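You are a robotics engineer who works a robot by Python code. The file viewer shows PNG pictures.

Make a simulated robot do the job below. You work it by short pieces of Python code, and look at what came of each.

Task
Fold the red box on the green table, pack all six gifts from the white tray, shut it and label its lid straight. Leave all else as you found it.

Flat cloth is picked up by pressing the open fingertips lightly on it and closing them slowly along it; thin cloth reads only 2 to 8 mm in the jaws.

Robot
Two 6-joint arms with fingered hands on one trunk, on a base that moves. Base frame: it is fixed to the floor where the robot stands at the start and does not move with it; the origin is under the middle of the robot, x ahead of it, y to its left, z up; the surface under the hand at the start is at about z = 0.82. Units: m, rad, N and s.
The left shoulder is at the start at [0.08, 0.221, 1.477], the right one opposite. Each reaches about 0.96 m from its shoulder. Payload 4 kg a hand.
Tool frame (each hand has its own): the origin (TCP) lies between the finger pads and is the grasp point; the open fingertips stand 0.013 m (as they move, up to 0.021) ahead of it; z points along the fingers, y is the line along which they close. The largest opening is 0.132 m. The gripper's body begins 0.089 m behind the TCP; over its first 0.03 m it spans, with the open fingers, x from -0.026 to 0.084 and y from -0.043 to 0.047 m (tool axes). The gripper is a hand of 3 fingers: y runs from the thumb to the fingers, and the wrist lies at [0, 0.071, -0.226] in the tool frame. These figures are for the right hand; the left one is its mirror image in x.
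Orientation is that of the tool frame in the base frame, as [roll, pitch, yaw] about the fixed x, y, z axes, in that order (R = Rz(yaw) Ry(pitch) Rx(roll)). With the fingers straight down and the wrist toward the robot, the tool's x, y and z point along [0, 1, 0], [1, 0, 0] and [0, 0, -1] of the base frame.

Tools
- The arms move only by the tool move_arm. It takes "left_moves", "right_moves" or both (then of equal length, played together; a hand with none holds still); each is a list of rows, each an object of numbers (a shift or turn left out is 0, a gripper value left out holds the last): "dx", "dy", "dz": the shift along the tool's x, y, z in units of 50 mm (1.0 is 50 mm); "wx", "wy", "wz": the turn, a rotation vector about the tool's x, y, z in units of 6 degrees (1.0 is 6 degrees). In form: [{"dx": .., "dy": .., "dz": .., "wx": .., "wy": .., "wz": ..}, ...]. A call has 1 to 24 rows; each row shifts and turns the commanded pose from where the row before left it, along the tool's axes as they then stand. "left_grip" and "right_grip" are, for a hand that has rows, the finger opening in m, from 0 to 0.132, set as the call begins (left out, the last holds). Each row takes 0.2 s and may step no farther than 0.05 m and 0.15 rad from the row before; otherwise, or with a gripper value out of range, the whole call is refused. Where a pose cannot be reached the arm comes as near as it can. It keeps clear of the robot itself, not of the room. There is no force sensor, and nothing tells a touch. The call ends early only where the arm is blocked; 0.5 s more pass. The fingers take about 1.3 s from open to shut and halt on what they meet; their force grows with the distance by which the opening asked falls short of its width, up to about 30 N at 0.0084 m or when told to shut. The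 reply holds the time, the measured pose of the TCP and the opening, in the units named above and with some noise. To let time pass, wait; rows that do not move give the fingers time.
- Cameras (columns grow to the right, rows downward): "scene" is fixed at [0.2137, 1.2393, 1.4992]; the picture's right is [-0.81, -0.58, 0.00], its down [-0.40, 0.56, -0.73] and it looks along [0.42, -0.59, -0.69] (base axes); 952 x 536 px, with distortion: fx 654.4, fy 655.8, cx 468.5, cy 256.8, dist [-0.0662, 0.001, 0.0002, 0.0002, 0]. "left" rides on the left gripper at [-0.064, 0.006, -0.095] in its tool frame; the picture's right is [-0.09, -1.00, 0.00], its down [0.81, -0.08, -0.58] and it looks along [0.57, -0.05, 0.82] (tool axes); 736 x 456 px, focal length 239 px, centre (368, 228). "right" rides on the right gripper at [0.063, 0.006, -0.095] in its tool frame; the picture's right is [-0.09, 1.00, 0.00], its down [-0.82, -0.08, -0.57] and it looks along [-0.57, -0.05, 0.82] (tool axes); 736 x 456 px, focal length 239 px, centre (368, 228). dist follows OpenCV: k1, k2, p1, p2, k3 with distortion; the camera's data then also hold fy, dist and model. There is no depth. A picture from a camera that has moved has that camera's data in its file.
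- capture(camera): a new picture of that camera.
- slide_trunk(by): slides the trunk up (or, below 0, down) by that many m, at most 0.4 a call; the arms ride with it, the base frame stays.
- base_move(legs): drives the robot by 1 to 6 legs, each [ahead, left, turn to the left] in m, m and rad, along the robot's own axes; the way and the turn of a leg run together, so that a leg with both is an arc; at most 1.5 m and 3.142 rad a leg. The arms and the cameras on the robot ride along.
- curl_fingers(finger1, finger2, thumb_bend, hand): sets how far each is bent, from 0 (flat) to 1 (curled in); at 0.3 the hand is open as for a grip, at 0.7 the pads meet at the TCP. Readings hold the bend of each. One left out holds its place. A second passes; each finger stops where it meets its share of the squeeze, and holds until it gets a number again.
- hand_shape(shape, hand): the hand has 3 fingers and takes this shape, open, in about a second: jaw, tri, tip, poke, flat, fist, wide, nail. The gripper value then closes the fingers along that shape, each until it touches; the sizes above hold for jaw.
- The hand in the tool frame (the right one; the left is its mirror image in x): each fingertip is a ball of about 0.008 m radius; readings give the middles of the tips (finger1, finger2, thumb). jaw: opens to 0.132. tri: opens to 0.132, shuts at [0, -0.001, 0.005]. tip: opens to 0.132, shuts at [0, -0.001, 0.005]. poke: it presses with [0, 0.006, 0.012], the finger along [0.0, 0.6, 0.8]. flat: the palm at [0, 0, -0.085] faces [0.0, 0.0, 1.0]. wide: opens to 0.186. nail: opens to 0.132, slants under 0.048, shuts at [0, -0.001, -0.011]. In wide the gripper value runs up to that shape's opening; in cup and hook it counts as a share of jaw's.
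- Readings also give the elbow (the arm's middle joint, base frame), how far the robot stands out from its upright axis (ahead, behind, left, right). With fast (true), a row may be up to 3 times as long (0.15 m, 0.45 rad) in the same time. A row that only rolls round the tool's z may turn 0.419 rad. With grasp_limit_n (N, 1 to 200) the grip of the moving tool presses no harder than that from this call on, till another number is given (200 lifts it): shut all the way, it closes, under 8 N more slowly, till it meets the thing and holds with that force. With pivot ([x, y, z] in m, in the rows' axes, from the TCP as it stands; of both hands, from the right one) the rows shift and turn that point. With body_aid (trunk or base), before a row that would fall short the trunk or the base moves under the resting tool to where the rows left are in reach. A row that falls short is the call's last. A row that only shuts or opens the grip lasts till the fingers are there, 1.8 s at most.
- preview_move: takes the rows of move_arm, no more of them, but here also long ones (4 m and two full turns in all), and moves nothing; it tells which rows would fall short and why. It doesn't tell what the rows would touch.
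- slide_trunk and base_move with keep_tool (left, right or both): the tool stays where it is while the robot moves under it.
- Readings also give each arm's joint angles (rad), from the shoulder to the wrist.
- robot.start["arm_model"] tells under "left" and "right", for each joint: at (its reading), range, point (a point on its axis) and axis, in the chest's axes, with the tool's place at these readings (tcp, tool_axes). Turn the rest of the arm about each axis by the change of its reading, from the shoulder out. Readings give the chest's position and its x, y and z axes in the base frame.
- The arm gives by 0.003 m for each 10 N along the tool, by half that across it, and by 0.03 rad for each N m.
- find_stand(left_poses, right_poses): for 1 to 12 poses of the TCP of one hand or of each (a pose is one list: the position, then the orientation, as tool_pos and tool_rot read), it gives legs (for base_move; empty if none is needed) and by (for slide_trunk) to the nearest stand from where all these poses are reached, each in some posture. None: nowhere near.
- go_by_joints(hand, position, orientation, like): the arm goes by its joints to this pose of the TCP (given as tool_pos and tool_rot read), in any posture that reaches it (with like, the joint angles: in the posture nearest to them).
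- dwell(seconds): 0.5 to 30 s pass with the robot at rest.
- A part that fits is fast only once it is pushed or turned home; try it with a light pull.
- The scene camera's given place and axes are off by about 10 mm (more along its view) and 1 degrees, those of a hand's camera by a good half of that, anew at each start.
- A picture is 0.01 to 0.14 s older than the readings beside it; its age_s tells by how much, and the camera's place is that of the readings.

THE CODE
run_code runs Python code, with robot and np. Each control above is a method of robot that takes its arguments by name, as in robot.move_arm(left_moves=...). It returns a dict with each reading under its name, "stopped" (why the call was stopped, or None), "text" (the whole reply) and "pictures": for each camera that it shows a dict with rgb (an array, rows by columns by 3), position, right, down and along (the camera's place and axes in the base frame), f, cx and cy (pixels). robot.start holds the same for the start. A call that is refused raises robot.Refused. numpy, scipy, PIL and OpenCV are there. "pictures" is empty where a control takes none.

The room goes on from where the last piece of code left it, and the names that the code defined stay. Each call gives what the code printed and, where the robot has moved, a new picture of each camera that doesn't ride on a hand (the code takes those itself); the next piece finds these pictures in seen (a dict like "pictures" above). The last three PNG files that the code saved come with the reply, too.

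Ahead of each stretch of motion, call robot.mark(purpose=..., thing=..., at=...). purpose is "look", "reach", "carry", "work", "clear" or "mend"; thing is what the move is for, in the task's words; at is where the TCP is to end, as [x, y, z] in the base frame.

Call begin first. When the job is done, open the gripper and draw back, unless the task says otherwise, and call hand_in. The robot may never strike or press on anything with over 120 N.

Request:
begin()

```text
The code runs in /workdir/runs/start0.
clock: 0.0
left_tool_pos: [0.7279, 0.2219, 0.9464]
left_tool_rot: [2.643, 0.002, 1.569]
left_opening: 0.1322
left_shape: jaw
left_bend: [0.3, 0.3, 0.3]
left_fingertips: [[-0.0124, 0.074, 0.0047], [0.0122, 0.0733, 0.0044], [-0.0005, -0.0745, 0.0035]]
left_joint angles: [0.0, 0.641, 0.0, 0.986, 0.0, -1.824, 0.0]
left_elbow: [0.3365, 0.2193, 1.198]
right_tool_pos: [0.563, 0.074, 0.917]
right_tool_rot: [-3.141, 0.001, 1.572]
right_opening: 0.132
right_shape: jaw
right_bend: [0.3, 0.3, 0.3]
right_fingertips: [[0.0123, 0.0735, 0.0046], [-0.0121, 0.0742, 0.0051], [-0.0007, -0.0746, 0.004]]
right_joint angles: [-0.49, 0.784, 0.0, 0.627, 0.342, -2.021, 0.543]
right_elbow: [0.3373, -0.0844, 1.2363]
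trunk travel left (down, up): [-0.729, 0.111]
robot x, y, heading: [-0.0051, 0.0001, 0.0]
stands out: [0.807, 0.29, 0.294, 0.317]
chest position: [0.0051, 0.0013, 1.4771]
chest axes: [[1.0, 0.0, -0.0035], [0.0, 1.0, -0.0009], [0.0035, 0.0009, 1.0]]
at 0 s; pictures: scene
```

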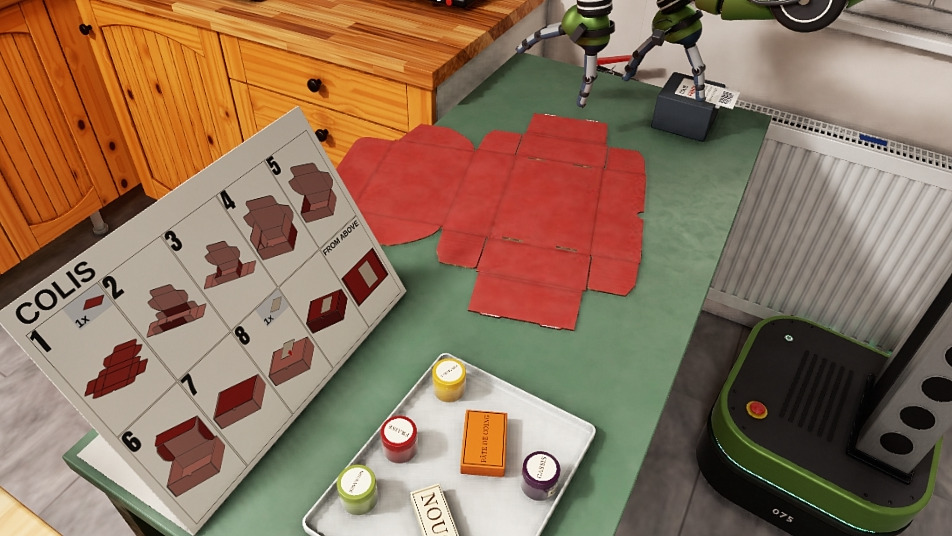

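```python
import numpy as np, cv2, pprint
from PIL import Image
print([k for k in robot.start.keys()])
pprint.pprint({k:v for k,v in robot.start.items() if k not in('pictures','text')})
p=robot.start['pictures']['scene']
print({k:v for k,v in p.items() if k!='rgb'})
S0=p
Image.fromarray(p['rgb']).save('scene0.png')
for c in ['left','right']:
    r=robot.capture(camera=c)
    print(r['text'])
    q=r['pictures'][c]
    print({k:v for k,v in q.items() if k!='rgb'})
    globals()[c[0].upper()+'0']=q
    Image.fromarray(q['rgb']).resize((1472,912),Image.LANCZOS).save(c+'0.png')
Image.fromarray(p['rgb'][90:536,0:420]).resize((420*3,446*3),Image.LANCZOS).save('board.png')
```

```text
['stopped', 'text', 'clock', 'left_tool_pos', 'left_tool_rot', 'left_opening', 'left_shape', 'left_bend', 'left_fingertips', 'left_joint angles', 'left_elbow', 'right_tool_pos', 'right_tool_rot', 'right_opening', 'right_shape', 'right_bend', 'right_fingertips', 'right_joint angles', 'right_elbow', 'trunk travel left (down, up)', 'robot x, y, heading', 'stands out', 'chest position', 'chest axes', 'pictures', 'arm_model']
{'arm_model': {'left': {'at': [0.0, 0.64106, 0.0, 0.98663, 0.0, -1.82352, 0.0],
                        'axis': [[-0.0035, -0.0009, 1.0],
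                                 [0.0, -1.0, -0.0009],
                                 [0.0, 0.0, 0.0],
                                 [0.0, -1.0, -0.0009],
                                 [-0.9982, 0.0, -0.0605],
                                 [0.0, -1.0, -0.0009],
                                 [0.191, -0.0009, 0.9816]],
                        'point': [[0.0744, 0.2195, 0.1042],
                                  [0.0748, 0.2196, 0.0006],
                                  [0.1424, 0.2196, -0.0893],
                                  [0.3304, 0.2198, -0.2763],
                                  [0.442, 0.2198, -0.3076],
                                  [0.6741, 0.2198, -0.2935],
                                  [0.6607, 0.2199, -0.3622]],
                        'range': [[-1.8675, 1.8675],
                                  [-1.15192, 2.16421],
                                  [0.0, 0.0],
                                  [0.03491, 2.56563],
                                  [-2.86234, 2.86234],
                                  [-2.00713, 2.00713],
                                  [-3.00197, 3.00197]],
                        'slides': [False,
                                   False,
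                                   False,
                                   False,
                                   False,
                                   False,
                                   False],
                        'tcp': [0.7216, 0.22, -0.5251],
                        'tool_axes': [[-0.0001, 1.0, 0.0009],
                                      [0.8747, -0.0004, 0.4846],
                                      [0.4846, 0.0008, -0.8747]]},
               'right': {'at': [-0.49114,
                                0.78365,
                                0.0,
                                0.6264,
                                0.34226,
                                -2.02092,
                                0.54332],
                         'axis': [[0.0035, 0.0009, -1.0],
                                  [0.4716, -0.8818, 0.0009],
                                  [0.0, 0.0, 0.0],
                                  [0.4716, -0.8818, 0.0009],
                                  [0.871, 0.4656, -0.1566],
                                  [0.398, -0.8557, -0.3305],
                                  [-0.6382, 0.0005, -0.7698]],
                         'point': [[0.0744, -0.2222, 0.1038],
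                                   [0.0748, -0.2221, 0.0002],
                                   [0.1451, -0.1846, -0.0792],
                                   [0.3327, -0.0844, -0.2376],
                                   [0.4228, -0.0363, -0.2922],
                                   [0.6254, 0.072, -0.3286],
                                   [0.5807, 0.0721, -0.3825]],
                         'range': [[-1.8675, 1.8675],
                                   [-1.15192, 2.16421],
                                   [0.0, 0.0],
                                   [0.03491, 2.56563],
                                   [-2.86234, 2.86234],
                                   [-2.00713, 2.00713],
                                   [-3.00197, 3.00197]],
                         'slides': [False,
                                    False,
                                    False,
                                    False,
                                    False,
                                    False,
                                    False],
                         'tcp': [0.556, 0.0722, -0.5546],
                         'tool_axes': [[-0.0001, 1.0, 0.0007],
                                       [1.0, 0.0001, 0.0059],
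                                       [0.0059, 0.0007, -1.0]]}},
 'chest axes': [[1.0, 0.0, -0.0035],
                [0.0, 1.0, -0.0009],
                [0.0035, 0.0009, 1.0]],
 'chest position': [0.0051, 0.0013, 1.4771],
 'clock': 0.0,
 'left_bend': [0.3, 0.3, 0.3],
 'left_elbow': [0.3365, 0.2193, 1.198],
 'left_fingertips': [[-0.0124, 0.074, 0.0047],
                     [0.0122, 0.0733, 0.0044],
                     [-0.0005, -0.0745, 0.0035]],
 'left_joint angles': [0.0, 0.641, 0.0, 0.986, 0.0, -1.824, 0.0],
 'left_opening': 0.1322,
 'left_shape': 'jaw',
 'left_tool_pos': [0.7279, 0.2219, 0.9464],
 'left_tool_rot': [2.643, 0.002, 1.569],
 'right_bend': [0.3, 0.3, 0.3],
 'right_elbow': [0.3373, -0.0844, 1.2363],
 'right_fingertips': [[0.0123, 0.0735, 0.0046],
                      [-0.0121, 0.0742, 0.0051],
                      [-0.0007, -0.0746, 0.004]],
 'right_joint angles': [-0.49, 0.784, 0.0, 0.627, 0.342, -2.021, 0.543],
 'right_opening': 0.132,
 'right_shape': 'jaw',
 'right_tool_pos': [0.563, 0.074, 0.917],
 'right_tool_rot': [-3.141, 0.001, 1.572],
 'robot x, y, heading': [-0.0051, 0.0001, 0.0],
 'stands out': [0.807, 0.29, 0.294, 0.317],
 'stopped': None,
 'trunk travel left (down, up)': [-0.729, 0.111]}
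{'position': array([0.2137, 1.2393, 1.4992]), 'right': array([-0.8137, -0.5813,  0.    ]), 'down': array([-0.3985,  0.5578, -0.728 ]), 'along': array([ 0.4232, -0.5924, -0.6855]), 'f': 654.4, 'cx': 468.5, 'cy': 256.8, 'fy': 655.8, 'dist': array([-0.0662,  0.001 ,  0.0002,  0.0002,  0.    ]), 'model': 'radial', 'age_s': 0.029}
taken
{'position': array([0.6873, 0.1585, 1.0324]), 'right': array([-0.8748, -0.0942, -0.4754]), 'down': array([-0.3424,  0.8143,  0.4687]), 'along': array([ 0.3429,  0.5726, -0.7446]), 'f': 238.8, 'cx': 368.0, 'cy': 228.0, 'age_s': 0.028}
taken
{'position': array([0.5677, 0.1382, 1.0127]), 'right': array([ 0.9956, -0.0937, -0.0011]), 'down': array([-0.0759, -0.8133,  0.5769]), 'along': array([-0.0549, -0.5743, -0.8168]), 'f': 238.8, 'cx': 368.0, 'cy': 228.0, 'age_s': 0.041}
at 0 s; pictures: left0.png, right0.png, board.png
```

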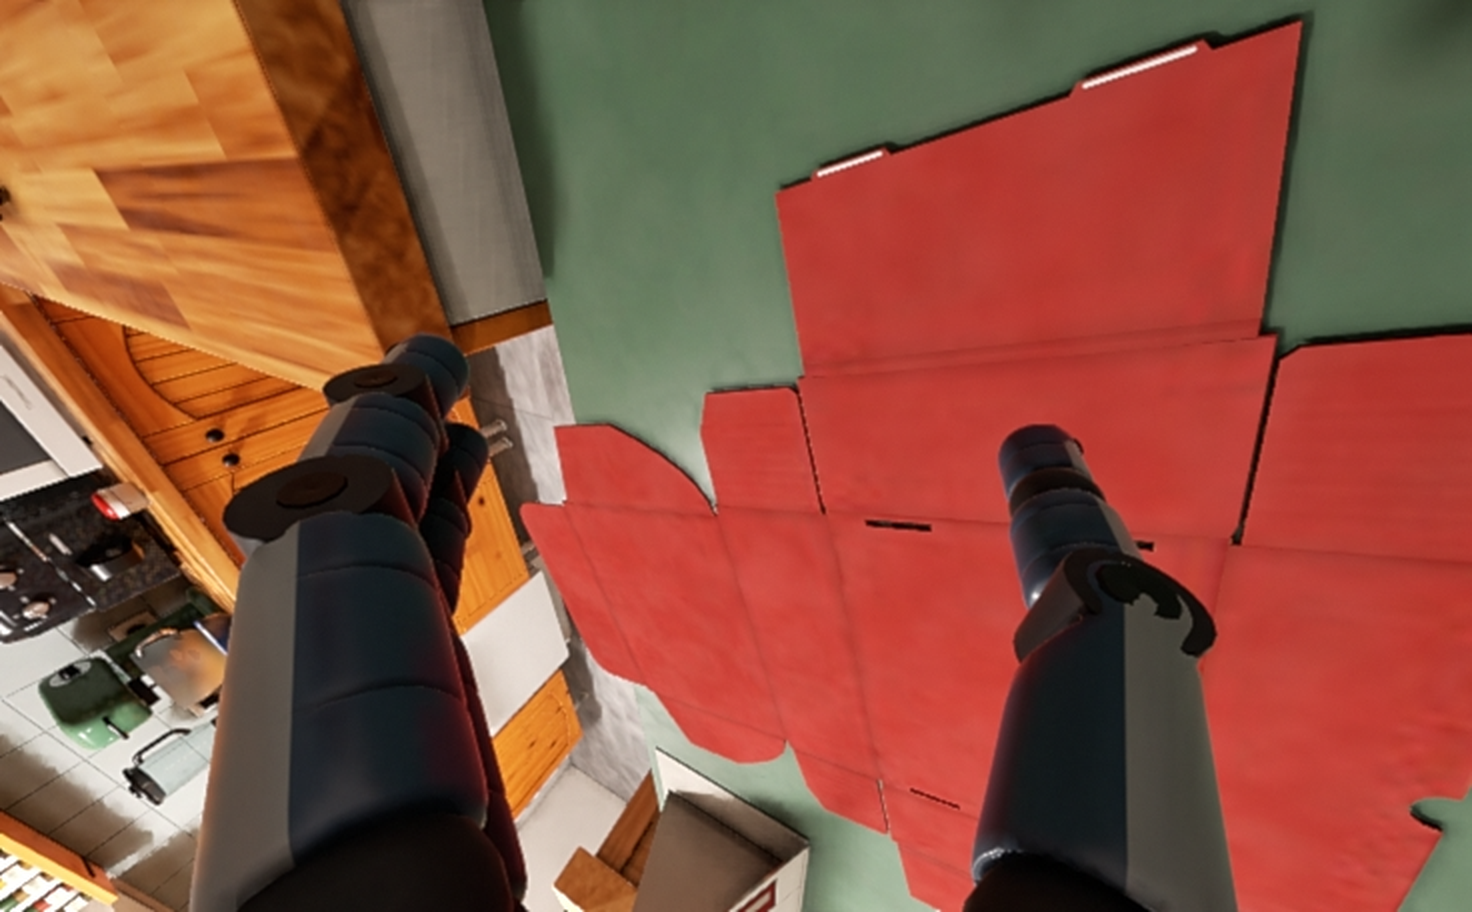

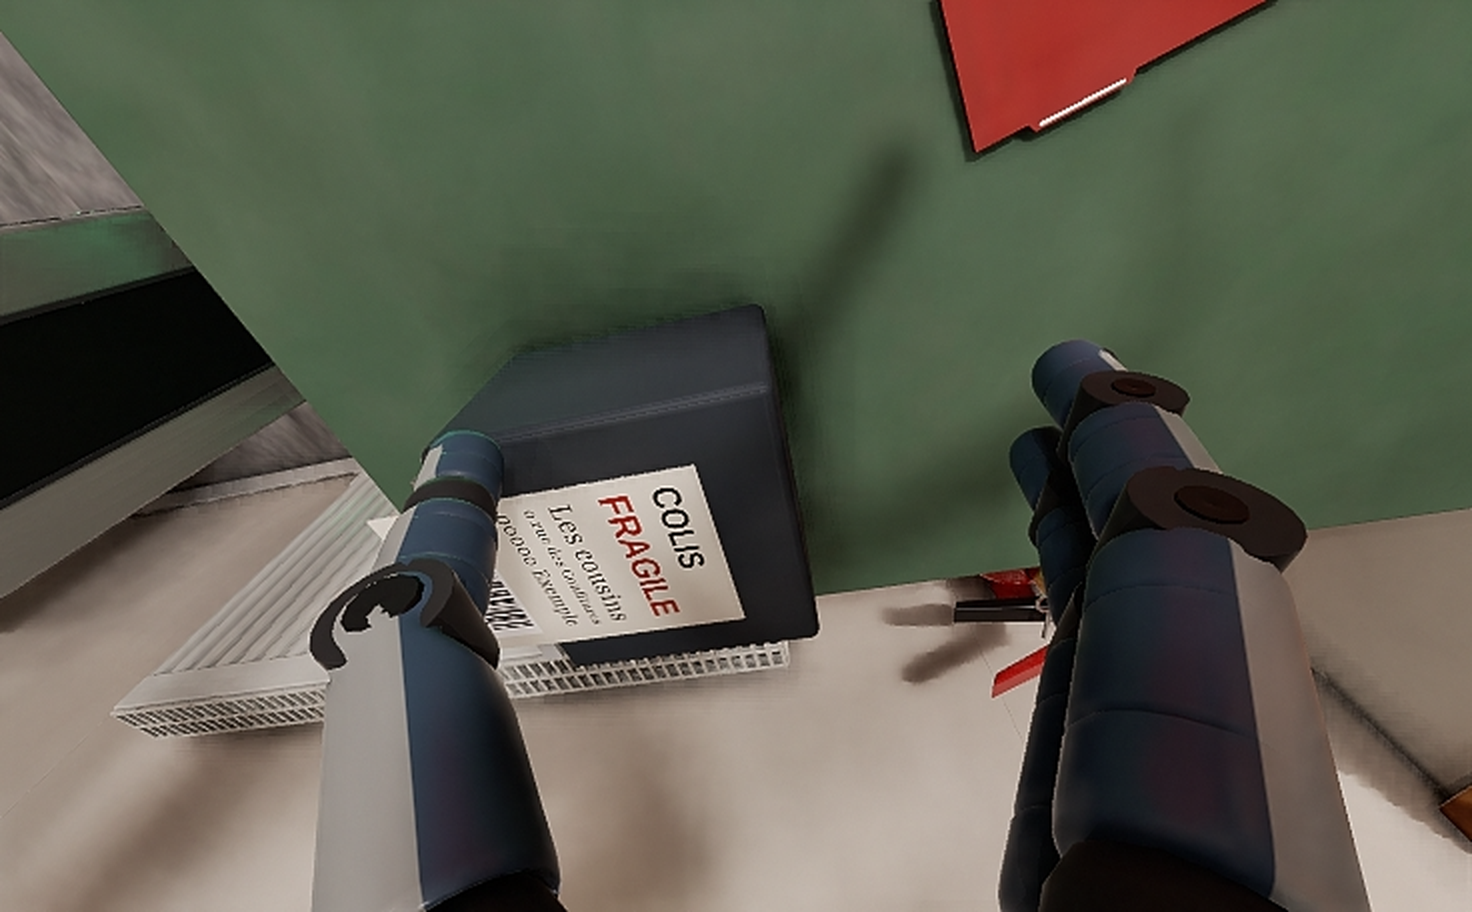

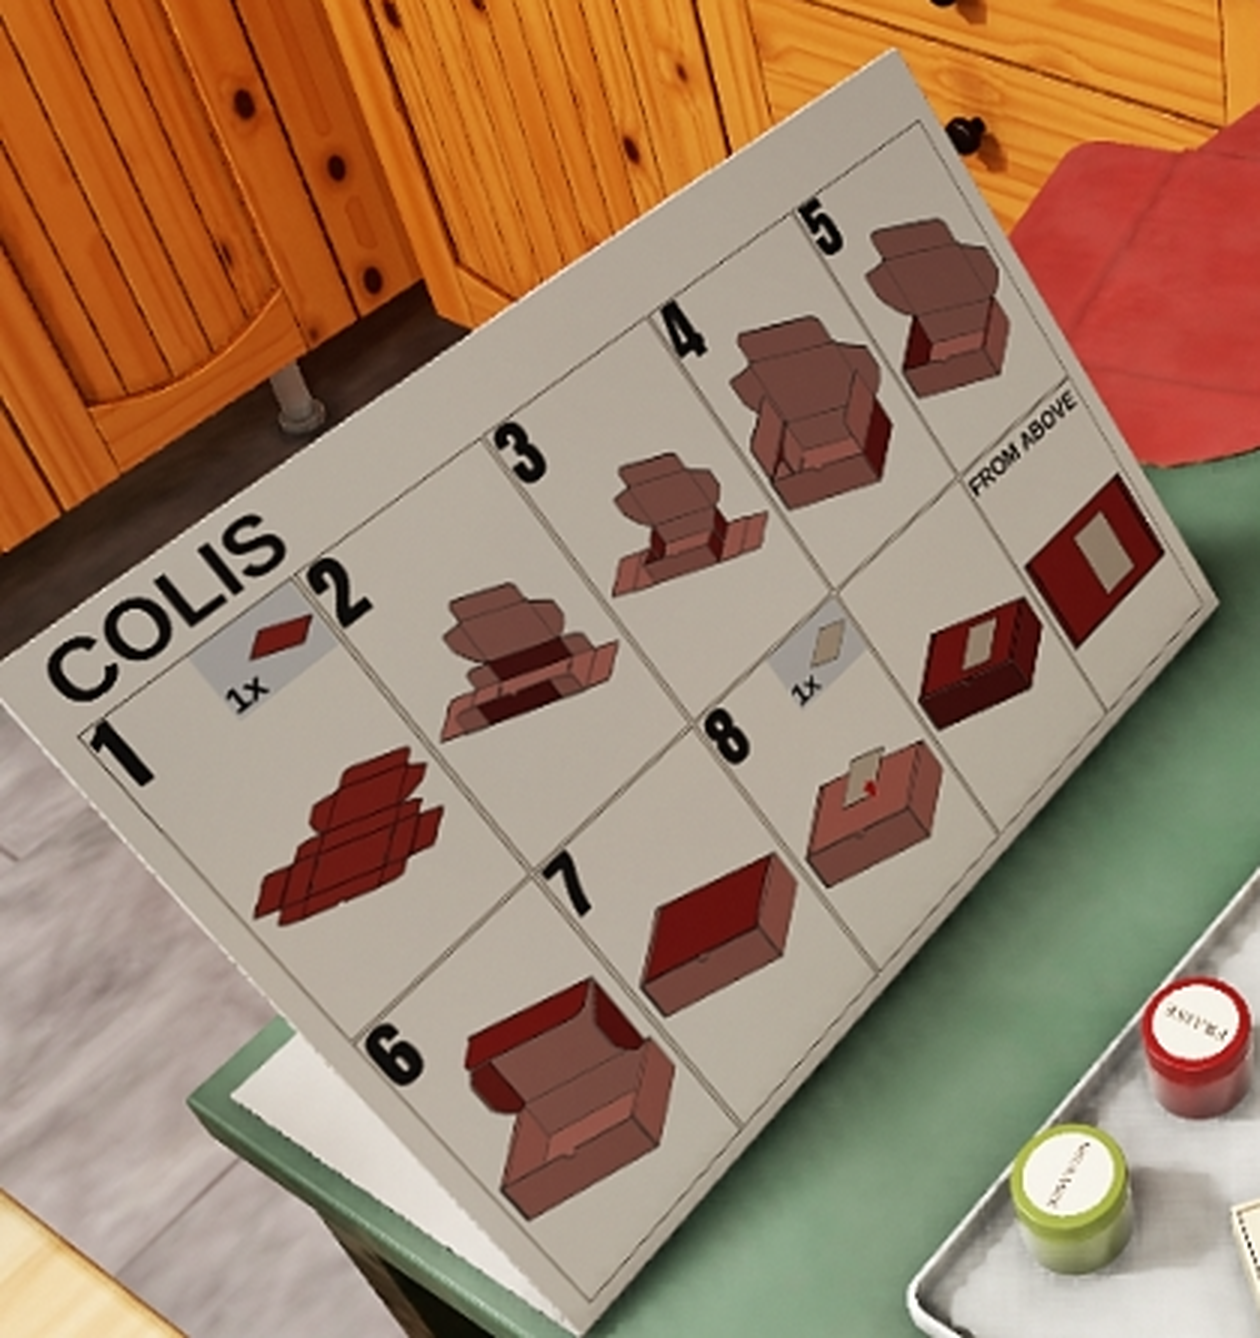

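```python
lib = r'''
import numpy as np, cv2
from PIL import Image, ImageDraw
from scipy.spatial.transform import Rotation as Rot
def camR(c): return np.array([c['right'],c['down'],c['along']],float)
def proj(c,P):
    P=np.asarray(P,float); sh=P.shape[:-1]
    X=(P.reshape(-1,3)-np.asarray(c['position']))@camR(c).T
    x=X[:,0]/X[:,2]; y=X[:,1]/X[:,2]
    d=c.get('dist')
    if d is not None:
        k1,k2,p1,p2,k3=d; r2=x*x+y*y; r2c=np.minimum(r2,2.0)
        f=1+k1*r2c+k2*r2c**2+k3*r2c**3
        x,y=x*f+2*p1*x*y+p2*(r2+2*x*x), y*f+p1*(r2+2*y*y)+2*p2*x*y
    u=c['f']*x+c['cx']; v=c.get('fy',c['f'])*y+c['cy']
    u[X[:,2]<=0.005]=-1e4; v[X[:,2]<=0.005]=-1e4
    return np.stack([u,v],-1).reshape(sh+(2,))
def ray(c,uv):
    u,v=uv
    x=(u-c['cx'])/c['f']; y=(v-c['cy'])/c.get('fy',c['f'])
    d=c.get('dist')
    if d is not None:
        K=np.array([[c['f'],0,c['cx']],[0,c.get('fy',c['f']),c['cy']],[0,0,1.]])
        x,y=cv2.undistortPoints(np.array([[[u,v]]],float),K,np.asarray(d,float)).ravel()
    r=np.array([x,y,1.])@camR(c)
    return r/np.linalg.norm(r)
def onz(c,uv,z):
    r=ray(c,uv); p=np.asarray(c['position'],float)
    return p+r*(z-p[2])/r[2]
def tri(obs):
    A=np.zeros((3,3)); b=np.zeros(3)
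    for c,uv in obs:
        r=ray(c,uv); M=np.eye(3)-np.outer(r,r); A+=M; b+=M@np.asarray(c['position'])
    P=np.linalg.solve(A,b)
    return P,[np.linalg.norm(np.cross(P-c['position'],ray(c,uv))) for c,uv in obs]
def ortho(c,z,x0,x1,y0,y1,res=0.001,grid=0.05,name=None):
    # up = +x, left = +y
    xs=np.arange(x1,x0,-res); ys=np.arange(y1,y0,-res)
    Y,X=np.meshgrid(ys,xs)
    uv=proj(c,np.stack([X,Y,np.full_like(X,z)],-1)).astype(np.float32)
    im=cv2.remap(c['rgb'],uv[...,0],uv[...,1],cv2.INTER_CUBIC)
    im=np.ascontiguousarray(im)
    if grid:
        ov=im.copy()
        for gx in np.arange(np.ceil(x0/grid)*grid,x1,grid):
            r=int(round((x1-gx)/res)); cv2.line(ov,(0,r),(im.shape[1],r),(0,255,255),1); cv2.putText(im,'%.2f'%gx,(2,r-2),0,0.45,(255,255,0),1);cv2.putText(ov,'%.2f'%gx,(2,r-2),0,0.45,(255,255,0),1)
        for gy in np.arange(np.ceil(y0/grid)*grid,y1,grid):
            q=int(round((y1-gy)/res)); cv2.line(ov,(q,0),(q,im.shape[0]),(0,255,255),1); cv2.putText(im,'%.2f'%gy,(q+2,12),0,0.45,(255,255,0),1);cv2.putText(ov,'%.2f'%gy,(q+2,12),0,0.45,(255,255,0),1)
        im=cv2.addWeighted(im,0.7,ov,0.3,0)
    if name: Image.fromarray(im).save(name)
    return im
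def crop(c,x0,y0,x1,y1,s=3,name='crop.png',ticks=20):
    rgb=c['rgb'] if isinstance(c,dict) else c
    im=Image.fromarray(rgb[y0:y1,x0:x1]).resize(((x1-x0)*s,(y1-y0)*s),Image.LANCZOS)
    if ticks:
        d=ImageDraw.Draw(im)
        for x in range(-(-x0//ticks)*ticks,x1,ticks):
            X=(x-x0+.5)*s; d.line([X,0,X,8],fill=(255,255,0)); d.text((X+2,8),str(x),fill=(255,255,0))
        for y in range(-(-y0//ticks)*ticks,y1,ticks):
            Y=(y-y0+.5)*s; d.line([0,Y,8,Y],fill=(255,255,0)); d.text((10,Y-4),str(y),fill=(255,255,0))
    if name: im.save(name)
    return im
'''
open('lib.py','w').write(lib); exec(lib)
src=np.float32([[-2,308],[298,106],[406,291],[193,535]])
dst=np.float32([[0,0],[1600,0],[1600,1100],[0,1100]])
acc=np.mean([robot.capture(camera='scene')['pictures']['scene']['rgb'].astype(float) for i in range(6)],0)
S0=dict(S0); S0['rgb']=acc.astype(np.uint8)
Image.fromarray(cv2.warpPerspective(S0['rgb'],cv2.getPerspectiveTransform(src,dst),(1600,1100),flags=cv2.INTER_CUBIC)).save('board.png')
ortho(S0,0.82,0.25,1.25,-0.15,1.35,res=0.001,name='top.png');
crop(S0,320,90,680,350,4,'blank.png');
```

```text
at 0 s; pictures: board.png, top.png, blank.png
```

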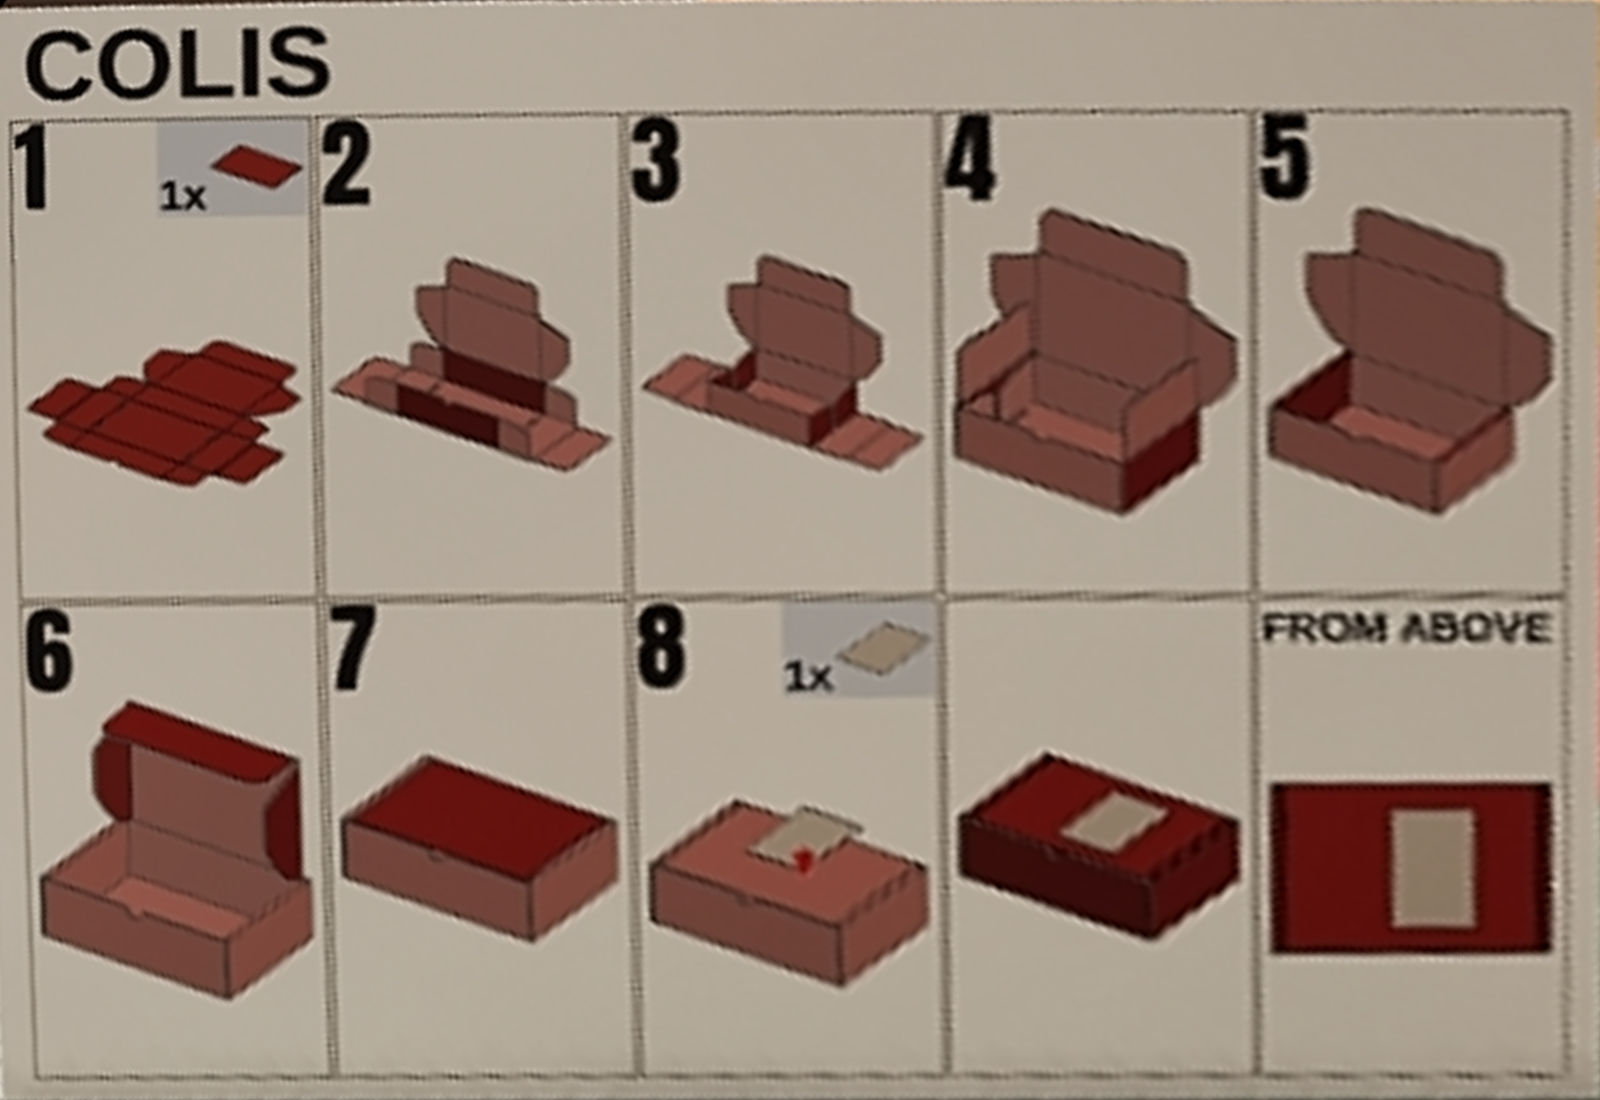

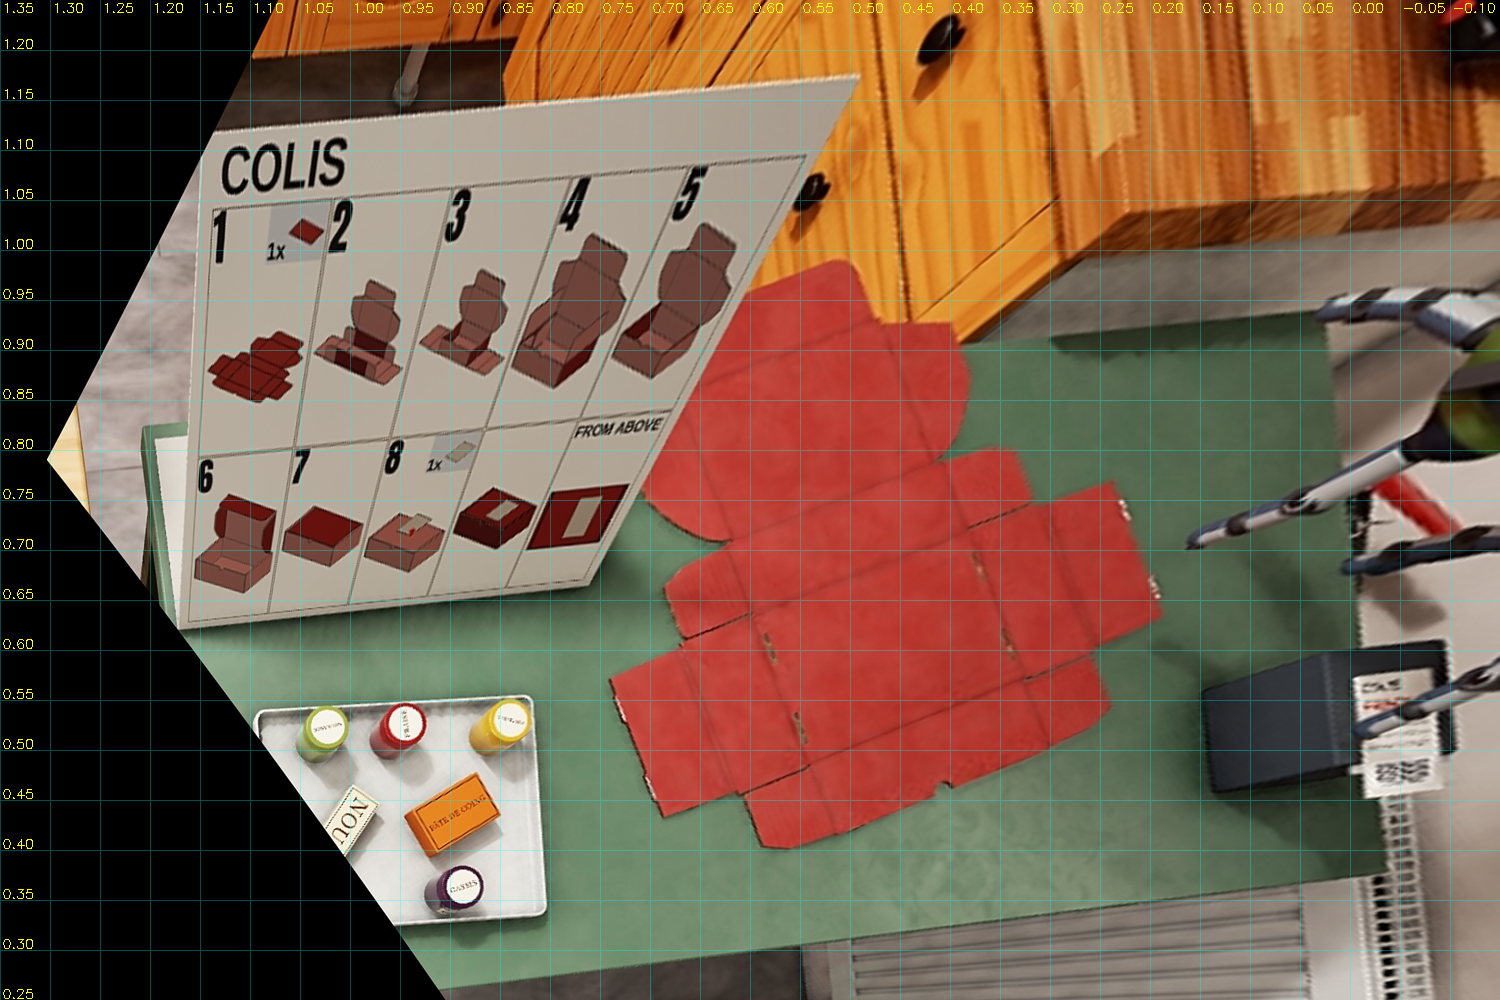

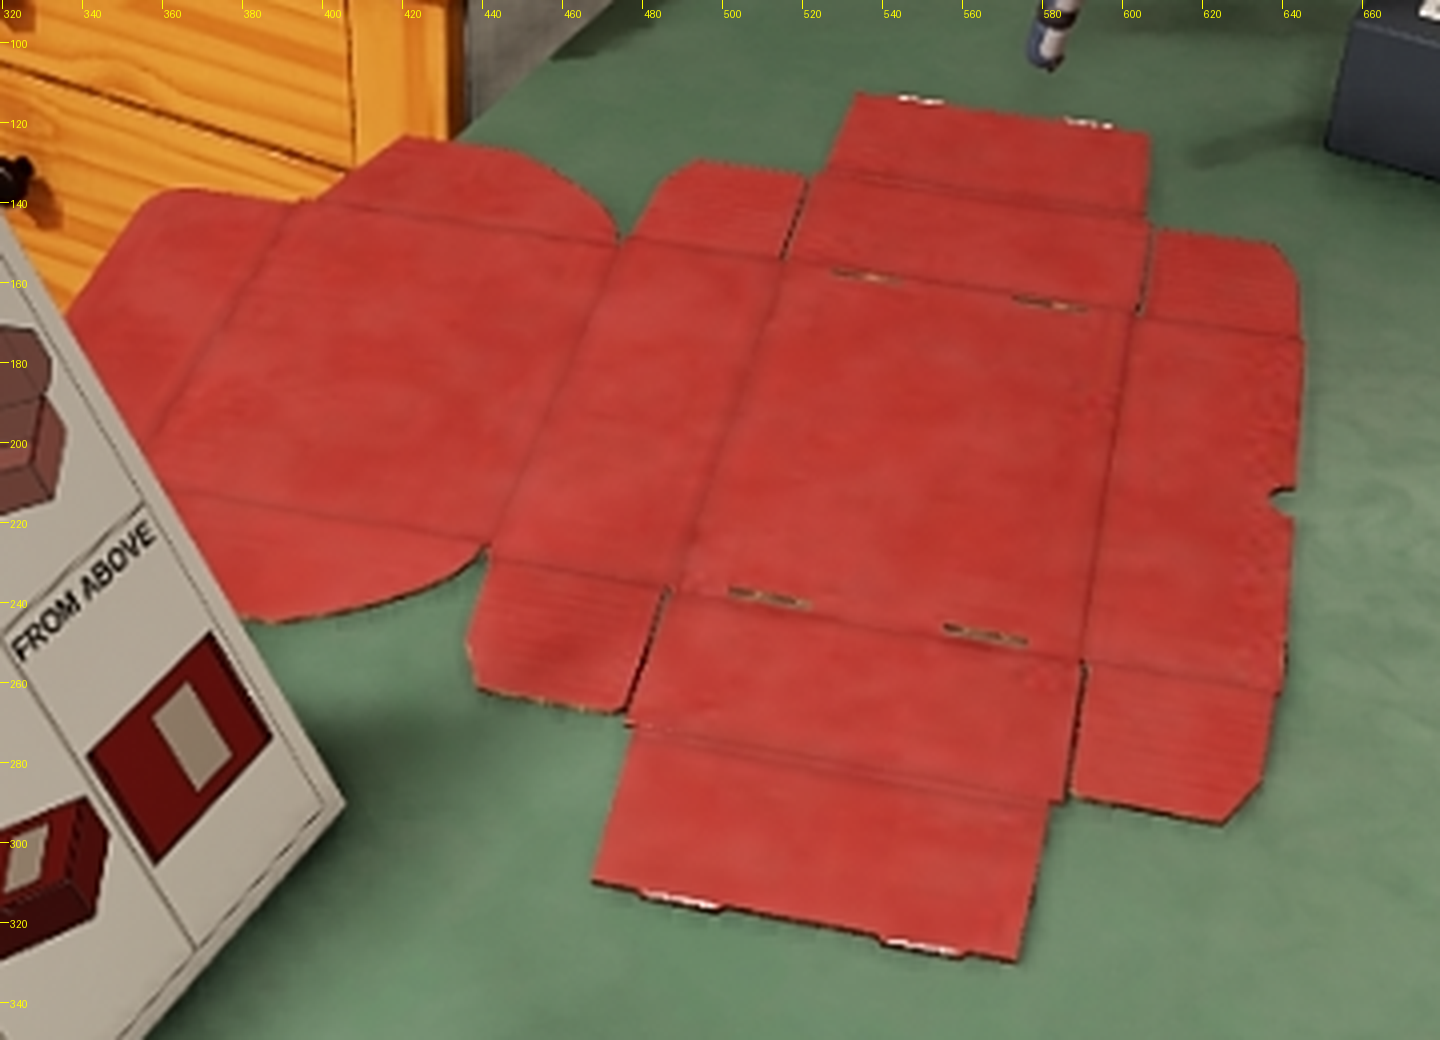

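```python
def avg(cam,n=4):
    ps=[robot.capture(camera=cam)['pictures'][cam] for i in range(n)]
    q=dict(ps[0]); q['rgb']=np.mean([p['rgb'].astype(float) for p in ps],0).astype(np.uint8)
    for k in ['position','right','down','along']: q[k]=np.mean([p[k] for p in ps],0)
    return q
L0=avg('left'); R0=avg('right')
ortho(L0,0.823,0.35,1.05,0.1,0.8,res=0.0006,name='topL.png');
ortho(S0,0.823,0.35,1.05,0.1,0.8,res=0.0006,name='topS.png');
crop(S0,490,0,780,150,5,'c.png');
```

```text
at 0 s; pictures: topL.png, topS.png, c.png
```

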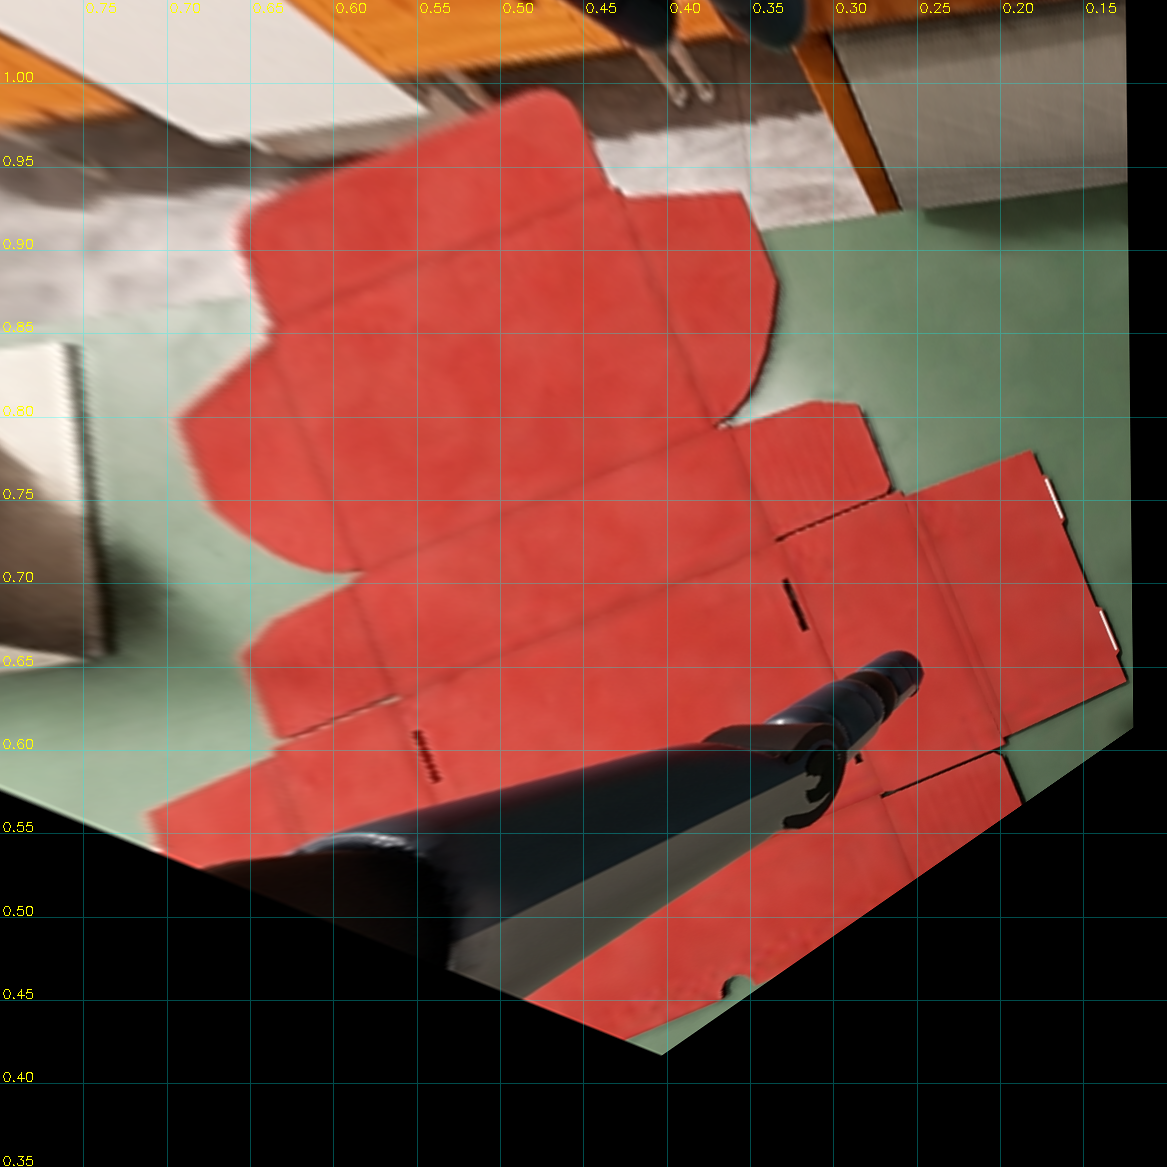

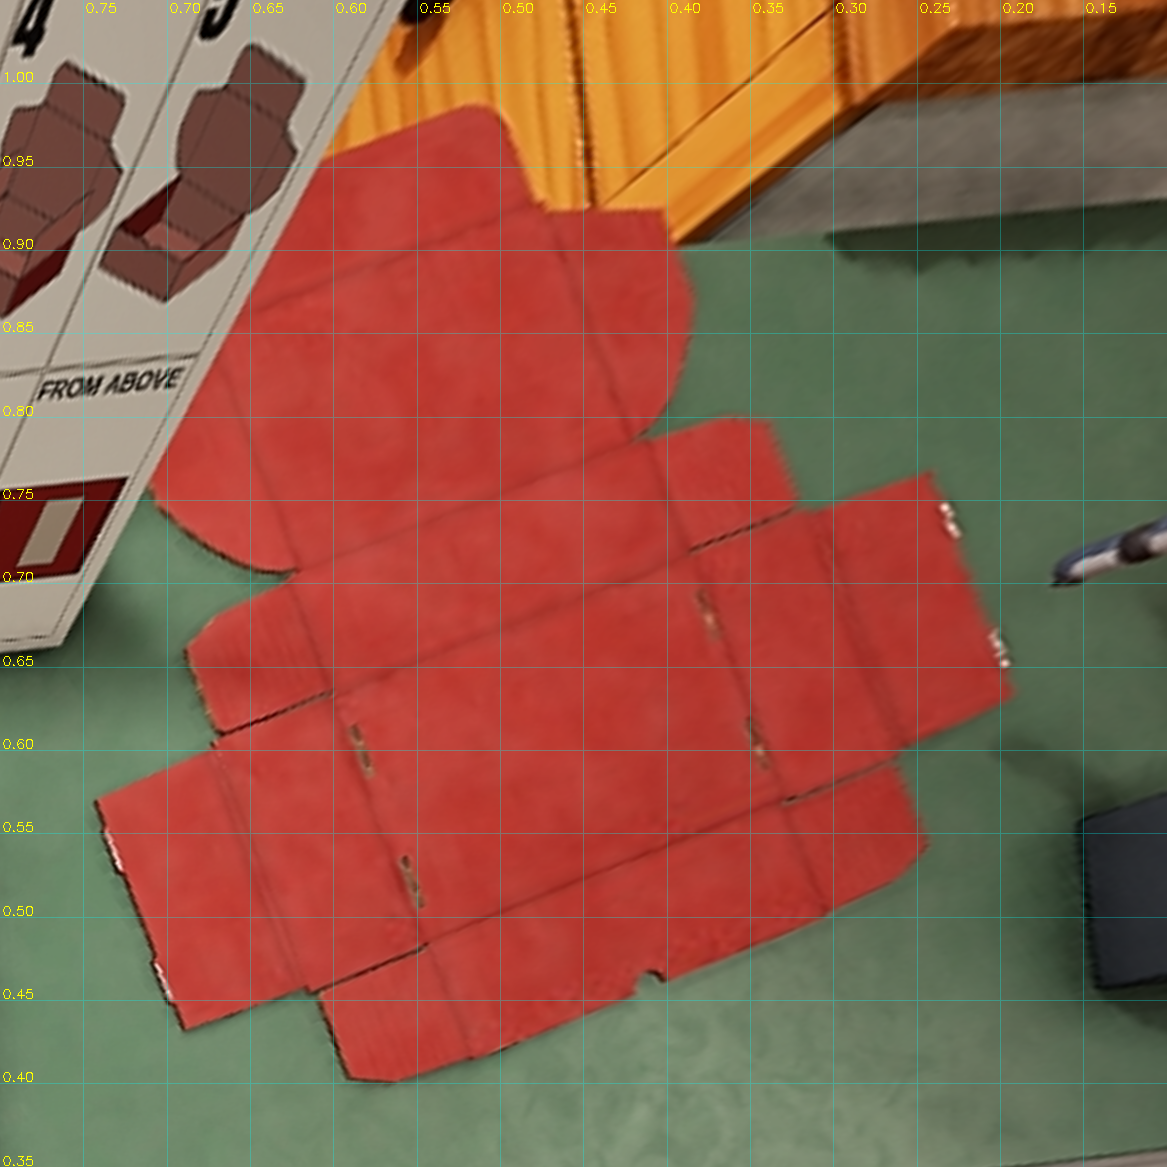

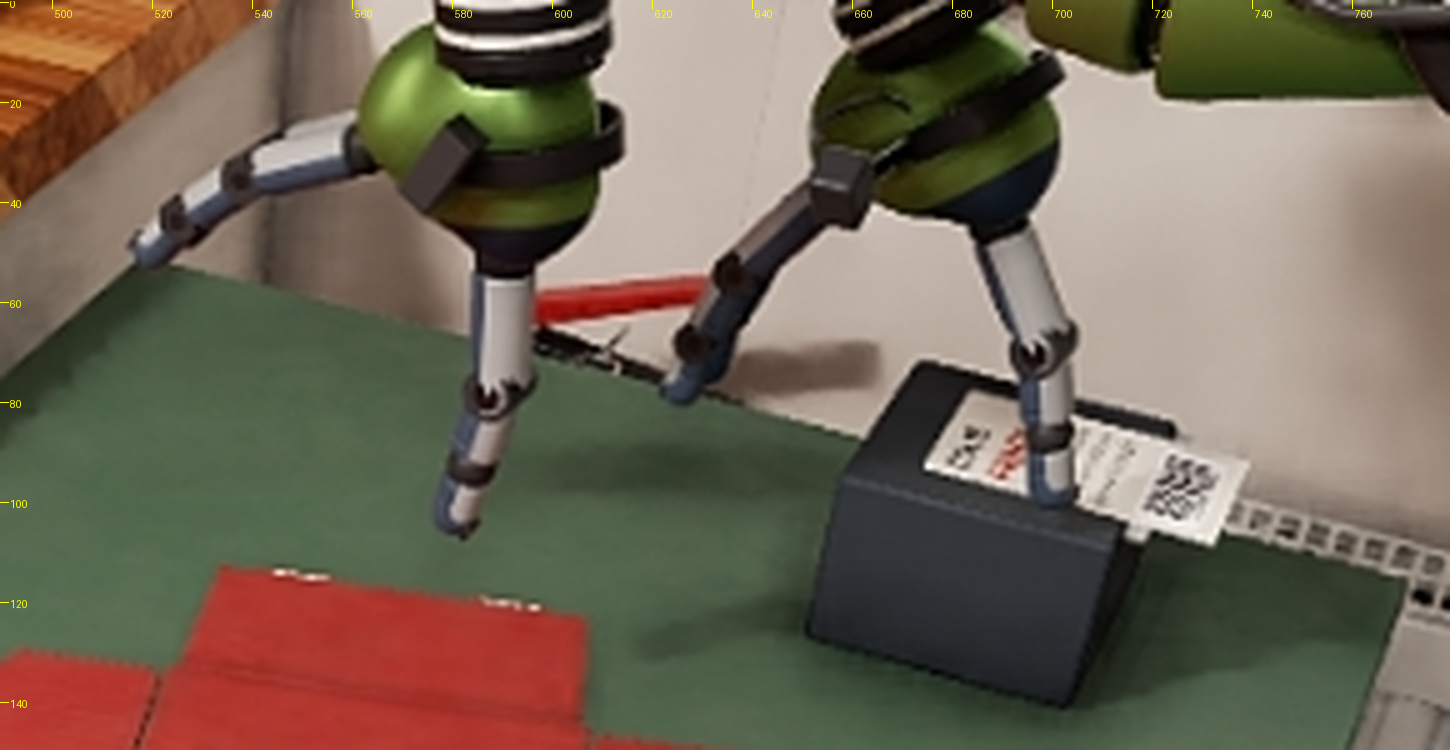

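```python
lib2=r'''
def RR(rpy): return Rot.from_euler('xyz',rpy).as_matrix()
def pose(r,h): return np.array(r[h+'_tool_pos'],float),RR(r[h+'_tool_rot'])
def tips(r,h):
    p,R=pose(r,h); return p+np.array(r[h+'_fingertips'])@R.T
def overlay(c,pts=(),rad=0.008,lines=(),box=None,s=3,name='ov.png',ticks=20):
    H,W=c['rgb'].shape[:2]
    if box is None: box=(0,0,W,H)
    im=crop(c,*box,s,None,ticks); d=ImageDraw.Draw(im)
    T=lambda uv:((uv[0]-box[0]+.5)*s,(uv[1]-box[1]+.5)*s)
    for P in pts:
        P=np.asarray(P); v=P-c['position']; v/=np.linalg.norm(v); a=np.cross(v,[.3,.5,.8]); a/=np.linalg.norm(a); b=np.cross(v,a)
        th=np.linspace(0,2*np.pi,30)[:,None]
        d.line([T(u) for u in proj(c,P+rad*(np.cos(th)*a+np.sin(th)*b))],fill=(0,255,255))
    for L in lines:
        L=np.asarray(L)
        for i in range(len(L)-1):
            uv=proj(c,L[i]+np.linspace(0,1,12)[:,None]*(L[i+1]-L[i]))
            uv=[T(u) for u in uv if abs(u[0])<3000 and abs(u[1])<3000]
            if len(uv)>1: d.line(uv,fill=(0,255,255))
    if name: im.save(name)
    return im
'''
exec(lib2)
st=robot.start
overlay(S0,np.vstack([tips(st,'left'),tips(st,'right')]),box=(490,0,780,150),s=5,name='a.png')
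overlay(L0,tips(st,'left'),box=(150,130,620,330),s=3,name='b.png')
overlay(R0,tips(st,'right'),box=(150,130,620,360),s=3,name='c.png');
```

```text
at 0 s; pictures: a.png, b.png, c.png
```

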